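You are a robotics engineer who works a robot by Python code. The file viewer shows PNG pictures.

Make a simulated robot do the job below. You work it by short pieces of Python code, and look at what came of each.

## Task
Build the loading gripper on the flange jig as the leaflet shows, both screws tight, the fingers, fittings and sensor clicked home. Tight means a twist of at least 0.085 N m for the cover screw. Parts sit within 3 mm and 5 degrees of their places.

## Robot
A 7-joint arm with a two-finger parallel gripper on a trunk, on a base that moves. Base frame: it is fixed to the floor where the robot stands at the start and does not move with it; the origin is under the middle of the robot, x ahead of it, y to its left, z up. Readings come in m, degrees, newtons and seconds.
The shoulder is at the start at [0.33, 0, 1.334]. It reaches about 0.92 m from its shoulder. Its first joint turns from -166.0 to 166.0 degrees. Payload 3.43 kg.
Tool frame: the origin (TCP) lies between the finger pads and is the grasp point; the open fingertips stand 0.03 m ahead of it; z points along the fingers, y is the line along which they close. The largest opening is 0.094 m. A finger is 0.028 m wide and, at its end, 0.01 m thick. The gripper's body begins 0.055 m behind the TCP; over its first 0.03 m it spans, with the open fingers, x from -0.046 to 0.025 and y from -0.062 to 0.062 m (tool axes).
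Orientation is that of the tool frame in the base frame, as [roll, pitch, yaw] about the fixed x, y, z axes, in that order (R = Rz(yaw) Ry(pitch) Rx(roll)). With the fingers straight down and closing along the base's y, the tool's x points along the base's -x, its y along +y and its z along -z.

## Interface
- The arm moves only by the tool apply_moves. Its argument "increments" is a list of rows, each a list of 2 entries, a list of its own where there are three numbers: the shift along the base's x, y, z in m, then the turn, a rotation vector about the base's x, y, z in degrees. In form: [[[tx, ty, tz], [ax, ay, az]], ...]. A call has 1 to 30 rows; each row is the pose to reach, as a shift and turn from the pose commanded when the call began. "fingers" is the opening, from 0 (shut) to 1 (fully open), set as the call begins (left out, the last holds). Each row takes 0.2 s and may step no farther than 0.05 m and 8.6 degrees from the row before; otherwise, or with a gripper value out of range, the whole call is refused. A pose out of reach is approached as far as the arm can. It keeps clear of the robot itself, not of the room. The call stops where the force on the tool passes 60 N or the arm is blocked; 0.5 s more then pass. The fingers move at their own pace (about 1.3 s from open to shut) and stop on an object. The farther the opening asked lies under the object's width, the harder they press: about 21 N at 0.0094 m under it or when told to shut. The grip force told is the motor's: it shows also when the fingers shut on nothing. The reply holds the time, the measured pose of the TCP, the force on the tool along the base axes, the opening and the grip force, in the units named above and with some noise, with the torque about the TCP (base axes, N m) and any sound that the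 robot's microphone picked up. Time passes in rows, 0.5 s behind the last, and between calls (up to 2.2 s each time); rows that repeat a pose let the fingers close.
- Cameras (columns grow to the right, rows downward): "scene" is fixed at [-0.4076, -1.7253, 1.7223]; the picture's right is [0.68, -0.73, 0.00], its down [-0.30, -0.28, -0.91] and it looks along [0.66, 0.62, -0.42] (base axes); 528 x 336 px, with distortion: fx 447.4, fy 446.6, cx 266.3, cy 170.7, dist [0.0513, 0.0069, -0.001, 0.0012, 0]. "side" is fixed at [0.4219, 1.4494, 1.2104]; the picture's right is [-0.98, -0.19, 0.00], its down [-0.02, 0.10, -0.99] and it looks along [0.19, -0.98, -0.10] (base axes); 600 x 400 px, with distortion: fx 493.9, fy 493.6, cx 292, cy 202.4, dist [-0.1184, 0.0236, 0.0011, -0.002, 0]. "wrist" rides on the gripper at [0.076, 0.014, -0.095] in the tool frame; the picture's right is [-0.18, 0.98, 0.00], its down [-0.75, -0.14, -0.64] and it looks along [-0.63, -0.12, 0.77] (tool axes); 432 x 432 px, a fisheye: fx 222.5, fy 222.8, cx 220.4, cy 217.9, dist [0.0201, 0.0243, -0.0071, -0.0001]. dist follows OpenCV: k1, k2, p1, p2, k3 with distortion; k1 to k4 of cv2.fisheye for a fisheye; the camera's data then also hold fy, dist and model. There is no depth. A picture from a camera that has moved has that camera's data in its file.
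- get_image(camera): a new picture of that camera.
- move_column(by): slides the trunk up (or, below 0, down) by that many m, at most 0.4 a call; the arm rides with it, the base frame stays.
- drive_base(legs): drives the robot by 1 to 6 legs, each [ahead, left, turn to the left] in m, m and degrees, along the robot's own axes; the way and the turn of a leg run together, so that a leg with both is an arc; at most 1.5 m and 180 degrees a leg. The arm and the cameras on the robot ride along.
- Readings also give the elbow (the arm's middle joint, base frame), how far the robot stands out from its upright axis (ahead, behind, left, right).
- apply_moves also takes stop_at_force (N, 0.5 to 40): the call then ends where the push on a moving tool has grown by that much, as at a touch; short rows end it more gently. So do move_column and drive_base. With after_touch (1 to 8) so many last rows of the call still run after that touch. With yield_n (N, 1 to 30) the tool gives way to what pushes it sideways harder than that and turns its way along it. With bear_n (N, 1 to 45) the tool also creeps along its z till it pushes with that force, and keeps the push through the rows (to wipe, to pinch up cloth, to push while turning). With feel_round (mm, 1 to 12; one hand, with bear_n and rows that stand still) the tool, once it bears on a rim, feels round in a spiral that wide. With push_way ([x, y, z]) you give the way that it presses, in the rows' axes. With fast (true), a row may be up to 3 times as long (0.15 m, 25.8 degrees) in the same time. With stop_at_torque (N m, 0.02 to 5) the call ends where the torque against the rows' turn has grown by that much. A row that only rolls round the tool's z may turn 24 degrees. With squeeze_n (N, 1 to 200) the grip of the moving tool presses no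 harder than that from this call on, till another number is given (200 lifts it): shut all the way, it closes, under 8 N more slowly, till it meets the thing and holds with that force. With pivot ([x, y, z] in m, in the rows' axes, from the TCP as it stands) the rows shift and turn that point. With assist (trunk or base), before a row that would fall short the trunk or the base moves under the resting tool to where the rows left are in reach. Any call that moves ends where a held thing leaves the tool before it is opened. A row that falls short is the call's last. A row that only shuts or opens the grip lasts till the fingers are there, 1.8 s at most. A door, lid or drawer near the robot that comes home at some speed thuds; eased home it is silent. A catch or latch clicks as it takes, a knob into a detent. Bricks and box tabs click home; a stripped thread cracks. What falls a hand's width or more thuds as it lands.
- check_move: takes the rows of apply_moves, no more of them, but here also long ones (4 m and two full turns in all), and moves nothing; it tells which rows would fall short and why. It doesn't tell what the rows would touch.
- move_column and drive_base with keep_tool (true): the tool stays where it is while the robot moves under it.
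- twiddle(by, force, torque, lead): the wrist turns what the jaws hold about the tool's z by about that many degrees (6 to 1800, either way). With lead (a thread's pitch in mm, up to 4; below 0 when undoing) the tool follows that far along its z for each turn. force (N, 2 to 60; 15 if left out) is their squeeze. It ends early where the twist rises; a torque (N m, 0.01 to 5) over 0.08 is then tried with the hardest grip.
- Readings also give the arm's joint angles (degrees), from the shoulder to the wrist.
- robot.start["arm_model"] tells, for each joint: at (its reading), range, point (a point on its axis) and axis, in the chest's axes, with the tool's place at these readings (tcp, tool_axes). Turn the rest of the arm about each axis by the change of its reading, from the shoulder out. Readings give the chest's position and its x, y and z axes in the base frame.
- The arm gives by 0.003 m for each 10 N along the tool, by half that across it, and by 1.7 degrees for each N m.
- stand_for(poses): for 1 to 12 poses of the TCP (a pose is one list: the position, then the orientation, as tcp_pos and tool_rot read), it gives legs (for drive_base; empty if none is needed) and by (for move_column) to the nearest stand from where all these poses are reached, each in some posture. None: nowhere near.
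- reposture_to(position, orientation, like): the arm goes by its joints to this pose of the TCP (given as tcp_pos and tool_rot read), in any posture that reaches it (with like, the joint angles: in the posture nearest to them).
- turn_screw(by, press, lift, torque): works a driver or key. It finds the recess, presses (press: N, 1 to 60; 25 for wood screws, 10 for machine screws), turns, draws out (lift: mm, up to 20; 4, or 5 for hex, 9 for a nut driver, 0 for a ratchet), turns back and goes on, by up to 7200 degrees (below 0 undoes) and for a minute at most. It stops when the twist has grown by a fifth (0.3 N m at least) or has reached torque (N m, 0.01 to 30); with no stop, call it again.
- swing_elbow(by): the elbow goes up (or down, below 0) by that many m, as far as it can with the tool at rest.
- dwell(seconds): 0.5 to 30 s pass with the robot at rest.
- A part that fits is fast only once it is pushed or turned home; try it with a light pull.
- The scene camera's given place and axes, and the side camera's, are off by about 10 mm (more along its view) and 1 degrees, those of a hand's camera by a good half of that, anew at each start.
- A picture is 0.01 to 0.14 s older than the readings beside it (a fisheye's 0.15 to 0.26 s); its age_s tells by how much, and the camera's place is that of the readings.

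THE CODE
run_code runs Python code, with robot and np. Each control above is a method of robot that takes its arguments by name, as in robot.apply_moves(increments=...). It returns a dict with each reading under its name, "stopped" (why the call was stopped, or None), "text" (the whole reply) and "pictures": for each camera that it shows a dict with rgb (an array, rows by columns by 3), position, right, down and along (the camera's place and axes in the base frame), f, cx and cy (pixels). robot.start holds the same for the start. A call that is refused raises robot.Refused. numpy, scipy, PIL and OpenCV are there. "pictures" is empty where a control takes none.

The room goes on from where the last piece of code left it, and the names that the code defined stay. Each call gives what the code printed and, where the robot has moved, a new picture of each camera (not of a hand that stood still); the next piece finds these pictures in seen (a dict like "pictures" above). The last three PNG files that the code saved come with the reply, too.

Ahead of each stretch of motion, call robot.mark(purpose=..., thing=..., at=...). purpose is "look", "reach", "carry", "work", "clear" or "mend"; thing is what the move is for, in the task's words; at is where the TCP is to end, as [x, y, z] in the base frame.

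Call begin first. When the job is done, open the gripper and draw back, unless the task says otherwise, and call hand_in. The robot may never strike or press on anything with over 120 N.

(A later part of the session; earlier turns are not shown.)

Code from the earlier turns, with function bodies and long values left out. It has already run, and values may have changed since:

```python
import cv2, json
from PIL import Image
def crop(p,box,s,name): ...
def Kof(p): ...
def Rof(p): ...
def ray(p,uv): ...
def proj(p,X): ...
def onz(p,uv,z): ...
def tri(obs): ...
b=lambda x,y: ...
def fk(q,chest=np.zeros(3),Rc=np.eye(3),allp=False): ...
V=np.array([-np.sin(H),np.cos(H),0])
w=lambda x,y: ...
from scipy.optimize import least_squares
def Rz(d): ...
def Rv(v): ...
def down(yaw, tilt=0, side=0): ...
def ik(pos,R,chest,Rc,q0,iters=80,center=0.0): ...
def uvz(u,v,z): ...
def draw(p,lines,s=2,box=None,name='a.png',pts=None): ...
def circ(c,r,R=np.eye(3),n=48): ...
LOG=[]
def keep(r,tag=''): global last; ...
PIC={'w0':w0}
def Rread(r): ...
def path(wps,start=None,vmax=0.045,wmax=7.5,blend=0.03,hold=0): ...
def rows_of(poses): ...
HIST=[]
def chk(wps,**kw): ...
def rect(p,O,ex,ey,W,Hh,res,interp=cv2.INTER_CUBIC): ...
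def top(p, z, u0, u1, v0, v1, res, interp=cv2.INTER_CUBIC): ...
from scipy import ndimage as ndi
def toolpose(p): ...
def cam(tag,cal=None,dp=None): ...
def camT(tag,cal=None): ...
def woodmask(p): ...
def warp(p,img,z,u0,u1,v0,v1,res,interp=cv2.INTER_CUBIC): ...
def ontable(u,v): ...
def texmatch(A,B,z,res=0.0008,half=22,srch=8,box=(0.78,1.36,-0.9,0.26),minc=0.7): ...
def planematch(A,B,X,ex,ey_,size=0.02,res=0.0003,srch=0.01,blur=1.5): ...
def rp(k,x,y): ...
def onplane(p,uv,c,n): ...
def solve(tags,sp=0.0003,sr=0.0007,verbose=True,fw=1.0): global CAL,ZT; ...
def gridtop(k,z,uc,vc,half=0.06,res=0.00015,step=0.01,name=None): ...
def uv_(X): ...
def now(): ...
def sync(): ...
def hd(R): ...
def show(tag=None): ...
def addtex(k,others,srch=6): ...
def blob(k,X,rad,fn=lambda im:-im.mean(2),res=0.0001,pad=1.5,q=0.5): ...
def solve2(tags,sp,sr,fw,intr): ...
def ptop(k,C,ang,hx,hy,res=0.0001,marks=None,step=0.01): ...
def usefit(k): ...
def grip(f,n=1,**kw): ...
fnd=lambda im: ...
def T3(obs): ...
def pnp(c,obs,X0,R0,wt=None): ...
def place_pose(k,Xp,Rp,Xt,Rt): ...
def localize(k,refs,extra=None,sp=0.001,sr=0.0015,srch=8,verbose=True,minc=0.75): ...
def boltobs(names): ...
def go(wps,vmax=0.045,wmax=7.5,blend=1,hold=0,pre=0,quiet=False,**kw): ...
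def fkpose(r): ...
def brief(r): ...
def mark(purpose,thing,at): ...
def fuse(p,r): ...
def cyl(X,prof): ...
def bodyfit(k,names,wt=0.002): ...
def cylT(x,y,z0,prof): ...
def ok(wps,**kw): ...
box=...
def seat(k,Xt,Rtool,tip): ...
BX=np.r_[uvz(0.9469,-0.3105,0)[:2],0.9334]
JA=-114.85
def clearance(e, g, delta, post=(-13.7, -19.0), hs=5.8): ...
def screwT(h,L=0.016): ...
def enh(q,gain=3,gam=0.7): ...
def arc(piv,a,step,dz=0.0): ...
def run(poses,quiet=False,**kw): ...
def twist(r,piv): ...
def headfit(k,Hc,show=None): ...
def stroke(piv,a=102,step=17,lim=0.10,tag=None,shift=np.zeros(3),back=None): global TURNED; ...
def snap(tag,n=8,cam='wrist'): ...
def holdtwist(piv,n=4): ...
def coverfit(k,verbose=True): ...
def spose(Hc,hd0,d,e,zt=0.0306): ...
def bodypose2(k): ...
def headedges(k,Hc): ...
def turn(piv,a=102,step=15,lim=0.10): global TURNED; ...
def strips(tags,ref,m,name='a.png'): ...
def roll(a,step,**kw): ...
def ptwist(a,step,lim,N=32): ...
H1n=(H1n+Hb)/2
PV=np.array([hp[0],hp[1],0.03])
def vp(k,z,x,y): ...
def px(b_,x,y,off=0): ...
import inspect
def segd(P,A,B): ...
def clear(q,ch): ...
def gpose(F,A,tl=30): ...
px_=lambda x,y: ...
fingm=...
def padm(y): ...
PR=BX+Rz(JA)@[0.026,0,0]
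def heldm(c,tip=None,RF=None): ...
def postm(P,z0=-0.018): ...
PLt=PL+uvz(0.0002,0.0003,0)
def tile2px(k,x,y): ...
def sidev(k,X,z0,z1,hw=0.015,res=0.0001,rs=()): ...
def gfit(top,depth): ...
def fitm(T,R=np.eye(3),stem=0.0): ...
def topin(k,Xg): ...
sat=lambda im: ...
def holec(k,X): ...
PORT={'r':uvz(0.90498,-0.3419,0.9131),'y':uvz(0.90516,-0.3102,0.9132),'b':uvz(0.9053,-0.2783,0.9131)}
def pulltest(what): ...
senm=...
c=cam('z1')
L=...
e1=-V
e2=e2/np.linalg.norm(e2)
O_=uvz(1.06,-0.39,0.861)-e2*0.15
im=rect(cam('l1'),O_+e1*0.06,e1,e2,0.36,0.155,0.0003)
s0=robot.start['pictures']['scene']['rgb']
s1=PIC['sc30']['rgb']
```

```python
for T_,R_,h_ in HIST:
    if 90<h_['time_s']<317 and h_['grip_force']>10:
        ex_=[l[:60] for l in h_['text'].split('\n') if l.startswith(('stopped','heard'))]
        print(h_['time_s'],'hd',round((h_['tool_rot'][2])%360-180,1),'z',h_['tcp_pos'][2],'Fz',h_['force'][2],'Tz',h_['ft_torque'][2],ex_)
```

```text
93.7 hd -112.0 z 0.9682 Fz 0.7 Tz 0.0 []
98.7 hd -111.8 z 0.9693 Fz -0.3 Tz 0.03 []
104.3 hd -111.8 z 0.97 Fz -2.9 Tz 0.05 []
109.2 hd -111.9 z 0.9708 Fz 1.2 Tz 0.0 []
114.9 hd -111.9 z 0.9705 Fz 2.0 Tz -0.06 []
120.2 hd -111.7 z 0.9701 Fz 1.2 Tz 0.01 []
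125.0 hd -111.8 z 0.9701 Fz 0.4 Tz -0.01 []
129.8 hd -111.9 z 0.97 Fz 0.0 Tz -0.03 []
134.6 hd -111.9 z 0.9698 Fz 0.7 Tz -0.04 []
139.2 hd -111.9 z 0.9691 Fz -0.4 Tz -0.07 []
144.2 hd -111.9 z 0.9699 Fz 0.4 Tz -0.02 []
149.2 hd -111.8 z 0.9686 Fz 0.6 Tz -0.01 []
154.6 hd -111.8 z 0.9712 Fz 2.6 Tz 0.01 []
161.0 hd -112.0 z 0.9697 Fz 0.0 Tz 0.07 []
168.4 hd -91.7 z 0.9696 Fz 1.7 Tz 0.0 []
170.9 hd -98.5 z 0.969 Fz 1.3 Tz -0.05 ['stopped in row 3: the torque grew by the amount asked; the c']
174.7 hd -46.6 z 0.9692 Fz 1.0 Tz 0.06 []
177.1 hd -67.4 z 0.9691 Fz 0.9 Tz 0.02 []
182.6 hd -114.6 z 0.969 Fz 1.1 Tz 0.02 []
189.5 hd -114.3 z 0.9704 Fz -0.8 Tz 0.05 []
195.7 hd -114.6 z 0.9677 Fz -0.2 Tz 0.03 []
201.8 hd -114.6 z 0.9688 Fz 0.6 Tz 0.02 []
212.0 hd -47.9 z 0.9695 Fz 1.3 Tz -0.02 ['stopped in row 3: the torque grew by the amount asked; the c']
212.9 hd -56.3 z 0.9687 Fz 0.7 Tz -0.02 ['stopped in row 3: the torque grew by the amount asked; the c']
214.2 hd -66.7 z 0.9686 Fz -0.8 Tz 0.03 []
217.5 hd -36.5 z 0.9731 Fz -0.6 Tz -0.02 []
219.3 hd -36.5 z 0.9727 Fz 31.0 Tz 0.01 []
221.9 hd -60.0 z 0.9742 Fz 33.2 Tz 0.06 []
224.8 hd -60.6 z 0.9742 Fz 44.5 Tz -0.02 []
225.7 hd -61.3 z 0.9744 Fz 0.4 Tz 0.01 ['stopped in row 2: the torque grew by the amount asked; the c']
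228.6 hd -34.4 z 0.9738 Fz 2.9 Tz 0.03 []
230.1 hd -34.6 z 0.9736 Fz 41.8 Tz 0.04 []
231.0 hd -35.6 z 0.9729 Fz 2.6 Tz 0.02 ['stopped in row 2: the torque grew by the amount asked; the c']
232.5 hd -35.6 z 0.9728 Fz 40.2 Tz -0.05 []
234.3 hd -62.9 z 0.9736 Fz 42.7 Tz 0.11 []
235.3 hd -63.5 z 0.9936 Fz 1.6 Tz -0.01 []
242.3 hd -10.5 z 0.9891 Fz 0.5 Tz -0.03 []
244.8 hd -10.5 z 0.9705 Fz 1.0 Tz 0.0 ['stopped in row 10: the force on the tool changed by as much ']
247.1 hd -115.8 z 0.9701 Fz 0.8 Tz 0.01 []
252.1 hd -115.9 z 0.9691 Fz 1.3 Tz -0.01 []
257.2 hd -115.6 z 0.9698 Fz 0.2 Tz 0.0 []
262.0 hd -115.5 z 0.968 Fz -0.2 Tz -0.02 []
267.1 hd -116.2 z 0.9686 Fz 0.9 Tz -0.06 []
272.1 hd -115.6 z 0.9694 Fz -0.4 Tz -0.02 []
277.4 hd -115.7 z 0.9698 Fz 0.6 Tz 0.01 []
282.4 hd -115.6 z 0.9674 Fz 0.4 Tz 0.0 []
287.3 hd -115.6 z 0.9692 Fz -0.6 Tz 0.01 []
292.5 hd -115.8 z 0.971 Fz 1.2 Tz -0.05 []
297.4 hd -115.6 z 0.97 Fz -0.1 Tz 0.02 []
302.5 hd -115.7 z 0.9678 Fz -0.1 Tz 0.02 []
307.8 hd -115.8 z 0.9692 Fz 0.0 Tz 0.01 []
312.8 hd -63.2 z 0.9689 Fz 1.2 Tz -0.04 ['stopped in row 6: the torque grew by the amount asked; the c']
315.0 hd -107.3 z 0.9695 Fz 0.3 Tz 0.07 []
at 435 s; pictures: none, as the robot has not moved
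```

```python
import linecache
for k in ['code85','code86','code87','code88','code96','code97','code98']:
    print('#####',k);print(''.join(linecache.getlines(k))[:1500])
for T_,R_,h_ in HIST:
    if h_['force'][2]>25:
        pv=np.array([0.0033,0.0002,0.03]) if h_['time_s']<300 else PV
        print(h_['time_s'],round(twist(h_,pv),3),h_['ft_torque'],h_['force'])
```

```text
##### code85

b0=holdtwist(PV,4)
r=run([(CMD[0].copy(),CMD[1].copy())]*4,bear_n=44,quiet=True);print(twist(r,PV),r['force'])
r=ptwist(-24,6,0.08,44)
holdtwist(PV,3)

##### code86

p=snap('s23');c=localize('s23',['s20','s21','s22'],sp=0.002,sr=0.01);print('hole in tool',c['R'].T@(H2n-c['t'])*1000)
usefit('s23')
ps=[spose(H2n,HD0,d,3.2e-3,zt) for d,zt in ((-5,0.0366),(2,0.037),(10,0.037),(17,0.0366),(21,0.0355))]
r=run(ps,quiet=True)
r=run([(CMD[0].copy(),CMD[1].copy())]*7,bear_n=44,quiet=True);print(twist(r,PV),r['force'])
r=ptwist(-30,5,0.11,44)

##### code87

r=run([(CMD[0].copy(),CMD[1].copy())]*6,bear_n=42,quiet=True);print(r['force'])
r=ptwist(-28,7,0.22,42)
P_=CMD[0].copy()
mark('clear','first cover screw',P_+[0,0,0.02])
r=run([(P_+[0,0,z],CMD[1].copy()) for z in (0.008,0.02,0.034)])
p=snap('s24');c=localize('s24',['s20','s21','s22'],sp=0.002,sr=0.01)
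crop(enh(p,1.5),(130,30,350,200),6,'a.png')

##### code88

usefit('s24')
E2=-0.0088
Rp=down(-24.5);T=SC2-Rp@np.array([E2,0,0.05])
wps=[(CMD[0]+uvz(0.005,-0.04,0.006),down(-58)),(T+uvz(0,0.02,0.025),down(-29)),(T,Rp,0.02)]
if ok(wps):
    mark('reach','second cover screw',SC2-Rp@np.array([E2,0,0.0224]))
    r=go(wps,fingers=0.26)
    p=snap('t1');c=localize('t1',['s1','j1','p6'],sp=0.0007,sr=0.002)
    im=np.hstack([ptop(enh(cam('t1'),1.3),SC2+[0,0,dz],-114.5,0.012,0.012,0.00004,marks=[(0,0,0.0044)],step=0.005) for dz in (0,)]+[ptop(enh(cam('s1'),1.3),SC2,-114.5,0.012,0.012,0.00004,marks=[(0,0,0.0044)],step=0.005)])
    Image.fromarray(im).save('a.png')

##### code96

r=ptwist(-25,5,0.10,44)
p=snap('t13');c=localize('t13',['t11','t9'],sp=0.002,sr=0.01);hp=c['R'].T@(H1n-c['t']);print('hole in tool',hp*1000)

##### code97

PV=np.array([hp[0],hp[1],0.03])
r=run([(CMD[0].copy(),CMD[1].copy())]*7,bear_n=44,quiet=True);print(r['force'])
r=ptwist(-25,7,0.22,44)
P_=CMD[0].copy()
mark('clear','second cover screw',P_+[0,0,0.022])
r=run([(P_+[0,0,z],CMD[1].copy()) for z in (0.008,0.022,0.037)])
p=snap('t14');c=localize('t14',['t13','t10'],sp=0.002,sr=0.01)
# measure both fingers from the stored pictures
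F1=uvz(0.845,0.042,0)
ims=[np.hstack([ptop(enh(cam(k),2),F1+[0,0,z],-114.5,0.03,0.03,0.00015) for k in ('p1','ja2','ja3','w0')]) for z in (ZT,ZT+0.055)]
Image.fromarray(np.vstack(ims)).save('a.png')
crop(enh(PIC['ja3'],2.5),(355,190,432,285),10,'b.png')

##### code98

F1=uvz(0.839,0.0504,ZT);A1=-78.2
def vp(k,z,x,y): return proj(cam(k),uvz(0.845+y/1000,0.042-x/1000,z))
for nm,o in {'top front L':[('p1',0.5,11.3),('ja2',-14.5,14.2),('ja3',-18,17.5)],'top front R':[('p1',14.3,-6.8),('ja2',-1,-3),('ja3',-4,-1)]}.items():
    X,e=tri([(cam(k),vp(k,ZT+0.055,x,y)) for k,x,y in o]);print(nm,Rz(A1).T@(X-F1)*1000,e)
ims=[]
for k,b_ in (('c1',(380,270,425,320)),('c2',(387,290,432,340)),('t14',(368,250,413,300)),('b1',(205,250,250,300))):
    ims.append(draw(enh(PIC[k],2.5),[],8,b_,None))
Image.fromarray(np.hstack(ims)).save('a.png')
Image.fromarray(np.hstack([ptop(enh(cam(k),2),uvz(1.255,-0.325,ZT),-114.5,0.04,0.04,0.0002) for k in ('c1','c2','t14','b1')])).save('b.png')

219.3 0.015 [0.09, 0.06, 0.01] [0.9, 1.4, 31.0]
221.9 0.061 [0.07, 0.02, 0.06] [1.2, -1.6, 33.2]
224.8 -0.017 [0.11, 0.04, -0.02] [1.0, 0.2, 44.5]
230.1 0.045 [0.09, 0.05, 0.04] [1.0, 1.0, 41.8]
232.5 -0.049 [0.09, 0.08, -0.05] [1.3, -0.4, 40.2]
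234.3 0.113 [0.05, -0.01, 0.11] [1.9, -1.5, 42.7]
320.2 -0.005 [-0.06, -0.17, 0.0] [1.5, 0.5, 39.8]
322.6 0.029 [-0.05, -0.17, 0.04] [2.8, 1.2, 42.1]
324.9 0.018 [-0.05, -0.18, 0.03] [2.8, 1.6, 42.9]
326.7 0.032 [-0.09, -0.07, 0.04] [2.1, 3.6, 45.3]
at 435 s; pictures: none, as the robot has not moved
```

```python
tags=['t7_9','t8_0','t8_1','t9','t10','t11','t13','t14','f6','f8','f9','f10']
ims=[]
for k in tags:
    p=PIC[k];print(k,p['read']['time_s'],round(hd(cam(k)['R']),1),p['read']['finger_gap'],'dp' in p,np.round(uv_(cam(k)['position']-H1n),3))
    im=ptop(enh(cam(k),2.2,0.7),np.r_[H1n[:2],0.9441],JA,0.008,0.008,0.00005,None,0.005);cv2.putText(im,k,(240,310),0,0.6,(255,0,0),1);ims.append(im[:320,:320])
Image.fromarray(np.vstack([np.hstack(ims[i:i+4]) for i in (0,4,8)])).save('a.png')
```

```text
t7_9 300.0 -7.8 0.0146 True [-0.084 -0.01   0.122]
t8_0 305.2 -7.7 0.014 True [-0.084 -0.008  0.122]
t8_1 310.5 -7.9 0.0142 True [-0.084 -0.009  0.123]
t9 312.8 -63.3 0.0085 True [-0.056  0.063  0.122]
t10 315.0 -106.0 0.009 True [0.002 0.083 0.122]
t11 317.3 -35.1 0.0145 True [-0.072  0.03   0.13 ]
t13 323.4 -58.9 0.0 True [-0.056  0.057  0.126]
t14 328.4 -84.1 0.0 True [-0.026  0.074  0.148]
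f6 342.2 -114.9 0.0221 True [0.035 0.051 0.134]
f8 346.7 -115.0 0.0221 True [0.034 0.05  0.117]
f9 349.9 -114.9 0.0221 True [0.035 0.05  0.108]
f10 351.3 -114.9 0.0221 True [0.035 0.05  0.108]
at 435 s; pictures: a.png
```

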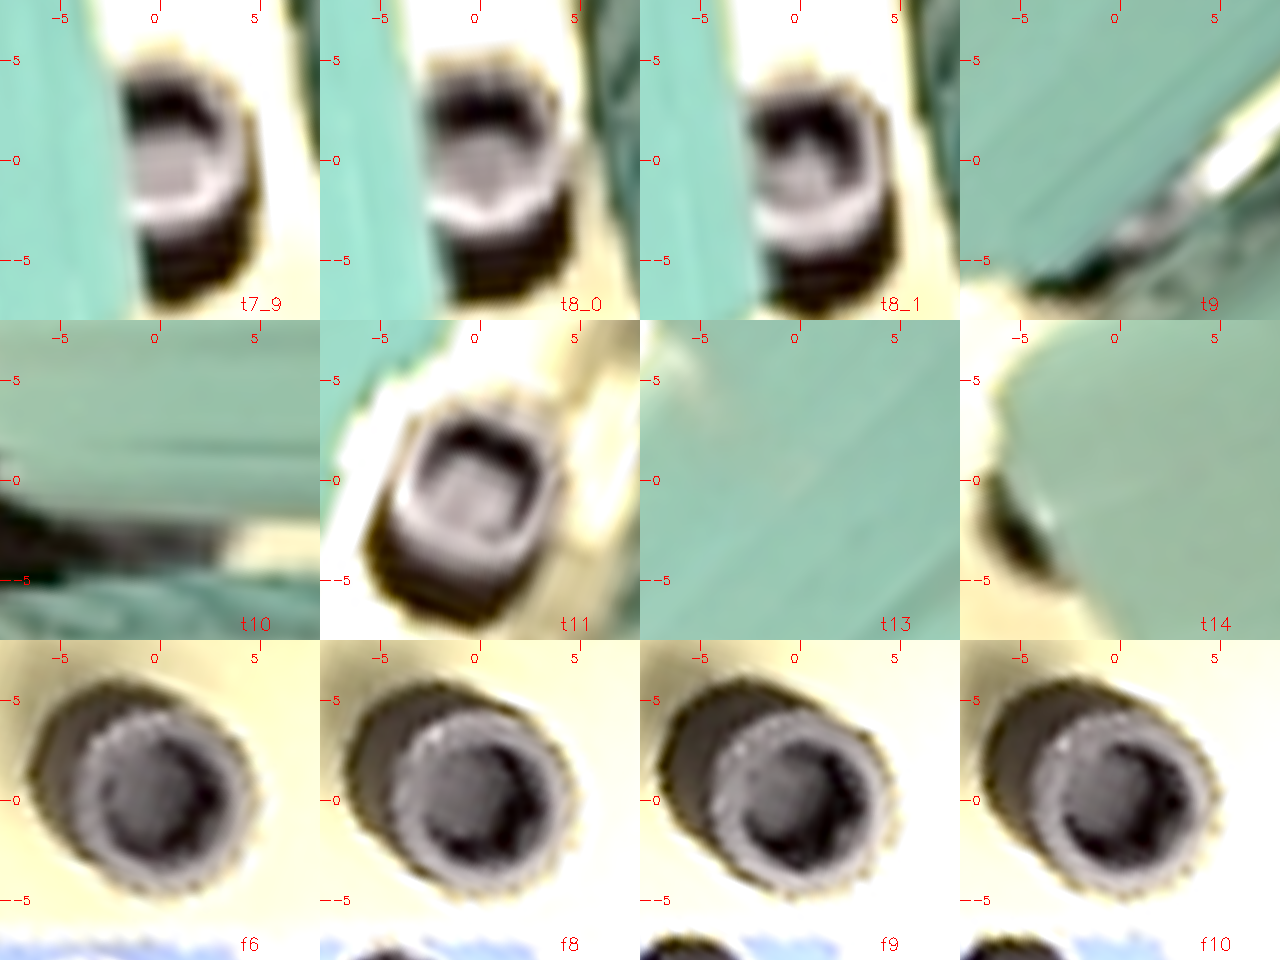

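```python
def headrender(c,C,ph,af,dep,uvs,ss=5,R0=0.0044,H=0.0052):
    x0,y0,x1,y1=uvs
    gx=(np.arange((x1-x0)*ss)+0.5)/ss-0.5+x0;gy=(np.arange((y1-y0)*ss)+0.5)/ss-0.5+y0
    key=(id(c['rgb']),uvs)
    if key not in RC_: RC_[key]=ray(c,np.stack(np.meshgrid(gx,gy),-1).reshape(-1,2)).reshape(len(gy),len(gx),3)
    d=RC_[key];o=c['position']
    def at(z): t=(z-o[2])/d[...,2];return o[:2]+d[...,:2]*t[...,None]-C[:2]
    e=0.00008;S=lambda x:np.clip(0.5+x/e/2,0,1)
    ns=np.array([[np.cos(a),np.sin(a)] for a in np.radians(ph+30+60*np.arange(6))])
    hexd=lambda P:af/2-(P@ns.T).max(-1)
    P0=at(C[2]);P1=at(C[2]-dep);P2=at(C[2]-H)
    top=S(R0-np.linalg.norm(P0,axis=-1));hole=S(hexd(P0));floor=hole*S(hexd(P1))
    dd=P2-P0;tt=np.clip(-(P0*dd).sum(-1)/(dd*dd).sum(-1),0,1);sil=S(R0-np.linalg.norm(P0+dd*tt[...,None],axis=-1))
    Ms=[top-hole,hole-floor,floor,sil-top,1-sil]
    return Ms,ss
RC_={}
def hexfit(k,C0,af=0.005,dep=0.003,free=False,phs=range(0,60,6)):
    c=cam(k);uv=proj(c,C0);h=12;uvs=(int(uv[0])-h,int(uv[1])-h,int(uv[0])+h,int(uv[1])+h)
    im=c['rgb'][uvs[1]:uvs[3],uvs[0]:uvs[2]].astype(float);g=im.mean(2)
    green=ndi.binary_dilation((im[...,1]-im[...,0])>8,iterations=1)
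    yy,xx=np.mgrid[uvs[1]:uvs[3],uvs[0]:uvs[2]];rp=np.linalg.norm(onz(c,np.c_[xx.ravel(),yy.ravel()],C0[2])[:,:2]-C0[:2],axis=1).reshape(g.shape)
    def res(x,ph,W):
        C=C0+[x[0],x[1],0];Ms,ss=headrender(c,C,ph,x[2] if free else af,x[3] if free else dep,uvs)
        B=[ndi.gaussian_filter(M,0.45*ss).reshape(2*h,ss,2*h,ss).mean((1,3)) for M in Ms]
        X_=(xx-uv[0])/5;Y_=(yy-uv[1])/5
        A=np.stack([b[W] for b in B+[B[0]*X_,B[0]*Y_]],1);co=np.linalg.lstsq(A,g[W],rcond=None)[0];return A@co-g[W]
    W=(rp<0.0040)&~green;out=[]
    x0=np.array([0,0,af,dep]) if free else np.zeros(2)
    for ph in phs:
        s=least_squares(res,x0,args=(JA+ph,W),x_scale=0.0003,diff_step=None,jac='3-point',max_nfev=12) if 0 else least_squares(lambda y:res(x0+(y-1)*0.01,JA+ph,W),np.ones(len(x0)),diff_step=0.004,max_nfev=12)
        out.append((np.sqrt(np.mean(s.fun**2)),ph,x0+(s.x-1)*0.01))
    e=np.array([o[0] for o in out]);p_=np.array([o[1] for o in out]);z=(-(e**2-np.mean(e**2))*np.exp(1j*np.radians(p_*6))).sum()
    b=min(out,key=lambda o:o[0])
    print(k,'phase',round(np.degrees(np.angle(z))/6%60,1),'rms min/max',round(e.min(),2),round(e.max(),2),np.round(b[2]*1000,2),W.sum())
C0=np.r_[H1n[:2],0.9441]
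for k in ('f6','f8','f9','f10'): hexfit(k,C0,free=True)
```

```text
f6 phase 56.6 rms min/max 5.99 6.33 [ 0.07 -0.04  6.04  5.16] 140
f8 phase 57.7 rms min/max 6.6 7.17 [-0.37 -0.07  5.95  5.21] 167
f9 phase 19.4 rms min/max 7.39 8.28 [-0.35 -0.03  6.12  5.46] 179
f10 phase 56.0 rms min/max 7.22 7.74 [-0.35 -0.12  6.1   5.49] 182
at 435 s; pictures: none, as the robot has not moved
```

Request:
hand_in()

```text
Handed in.
```

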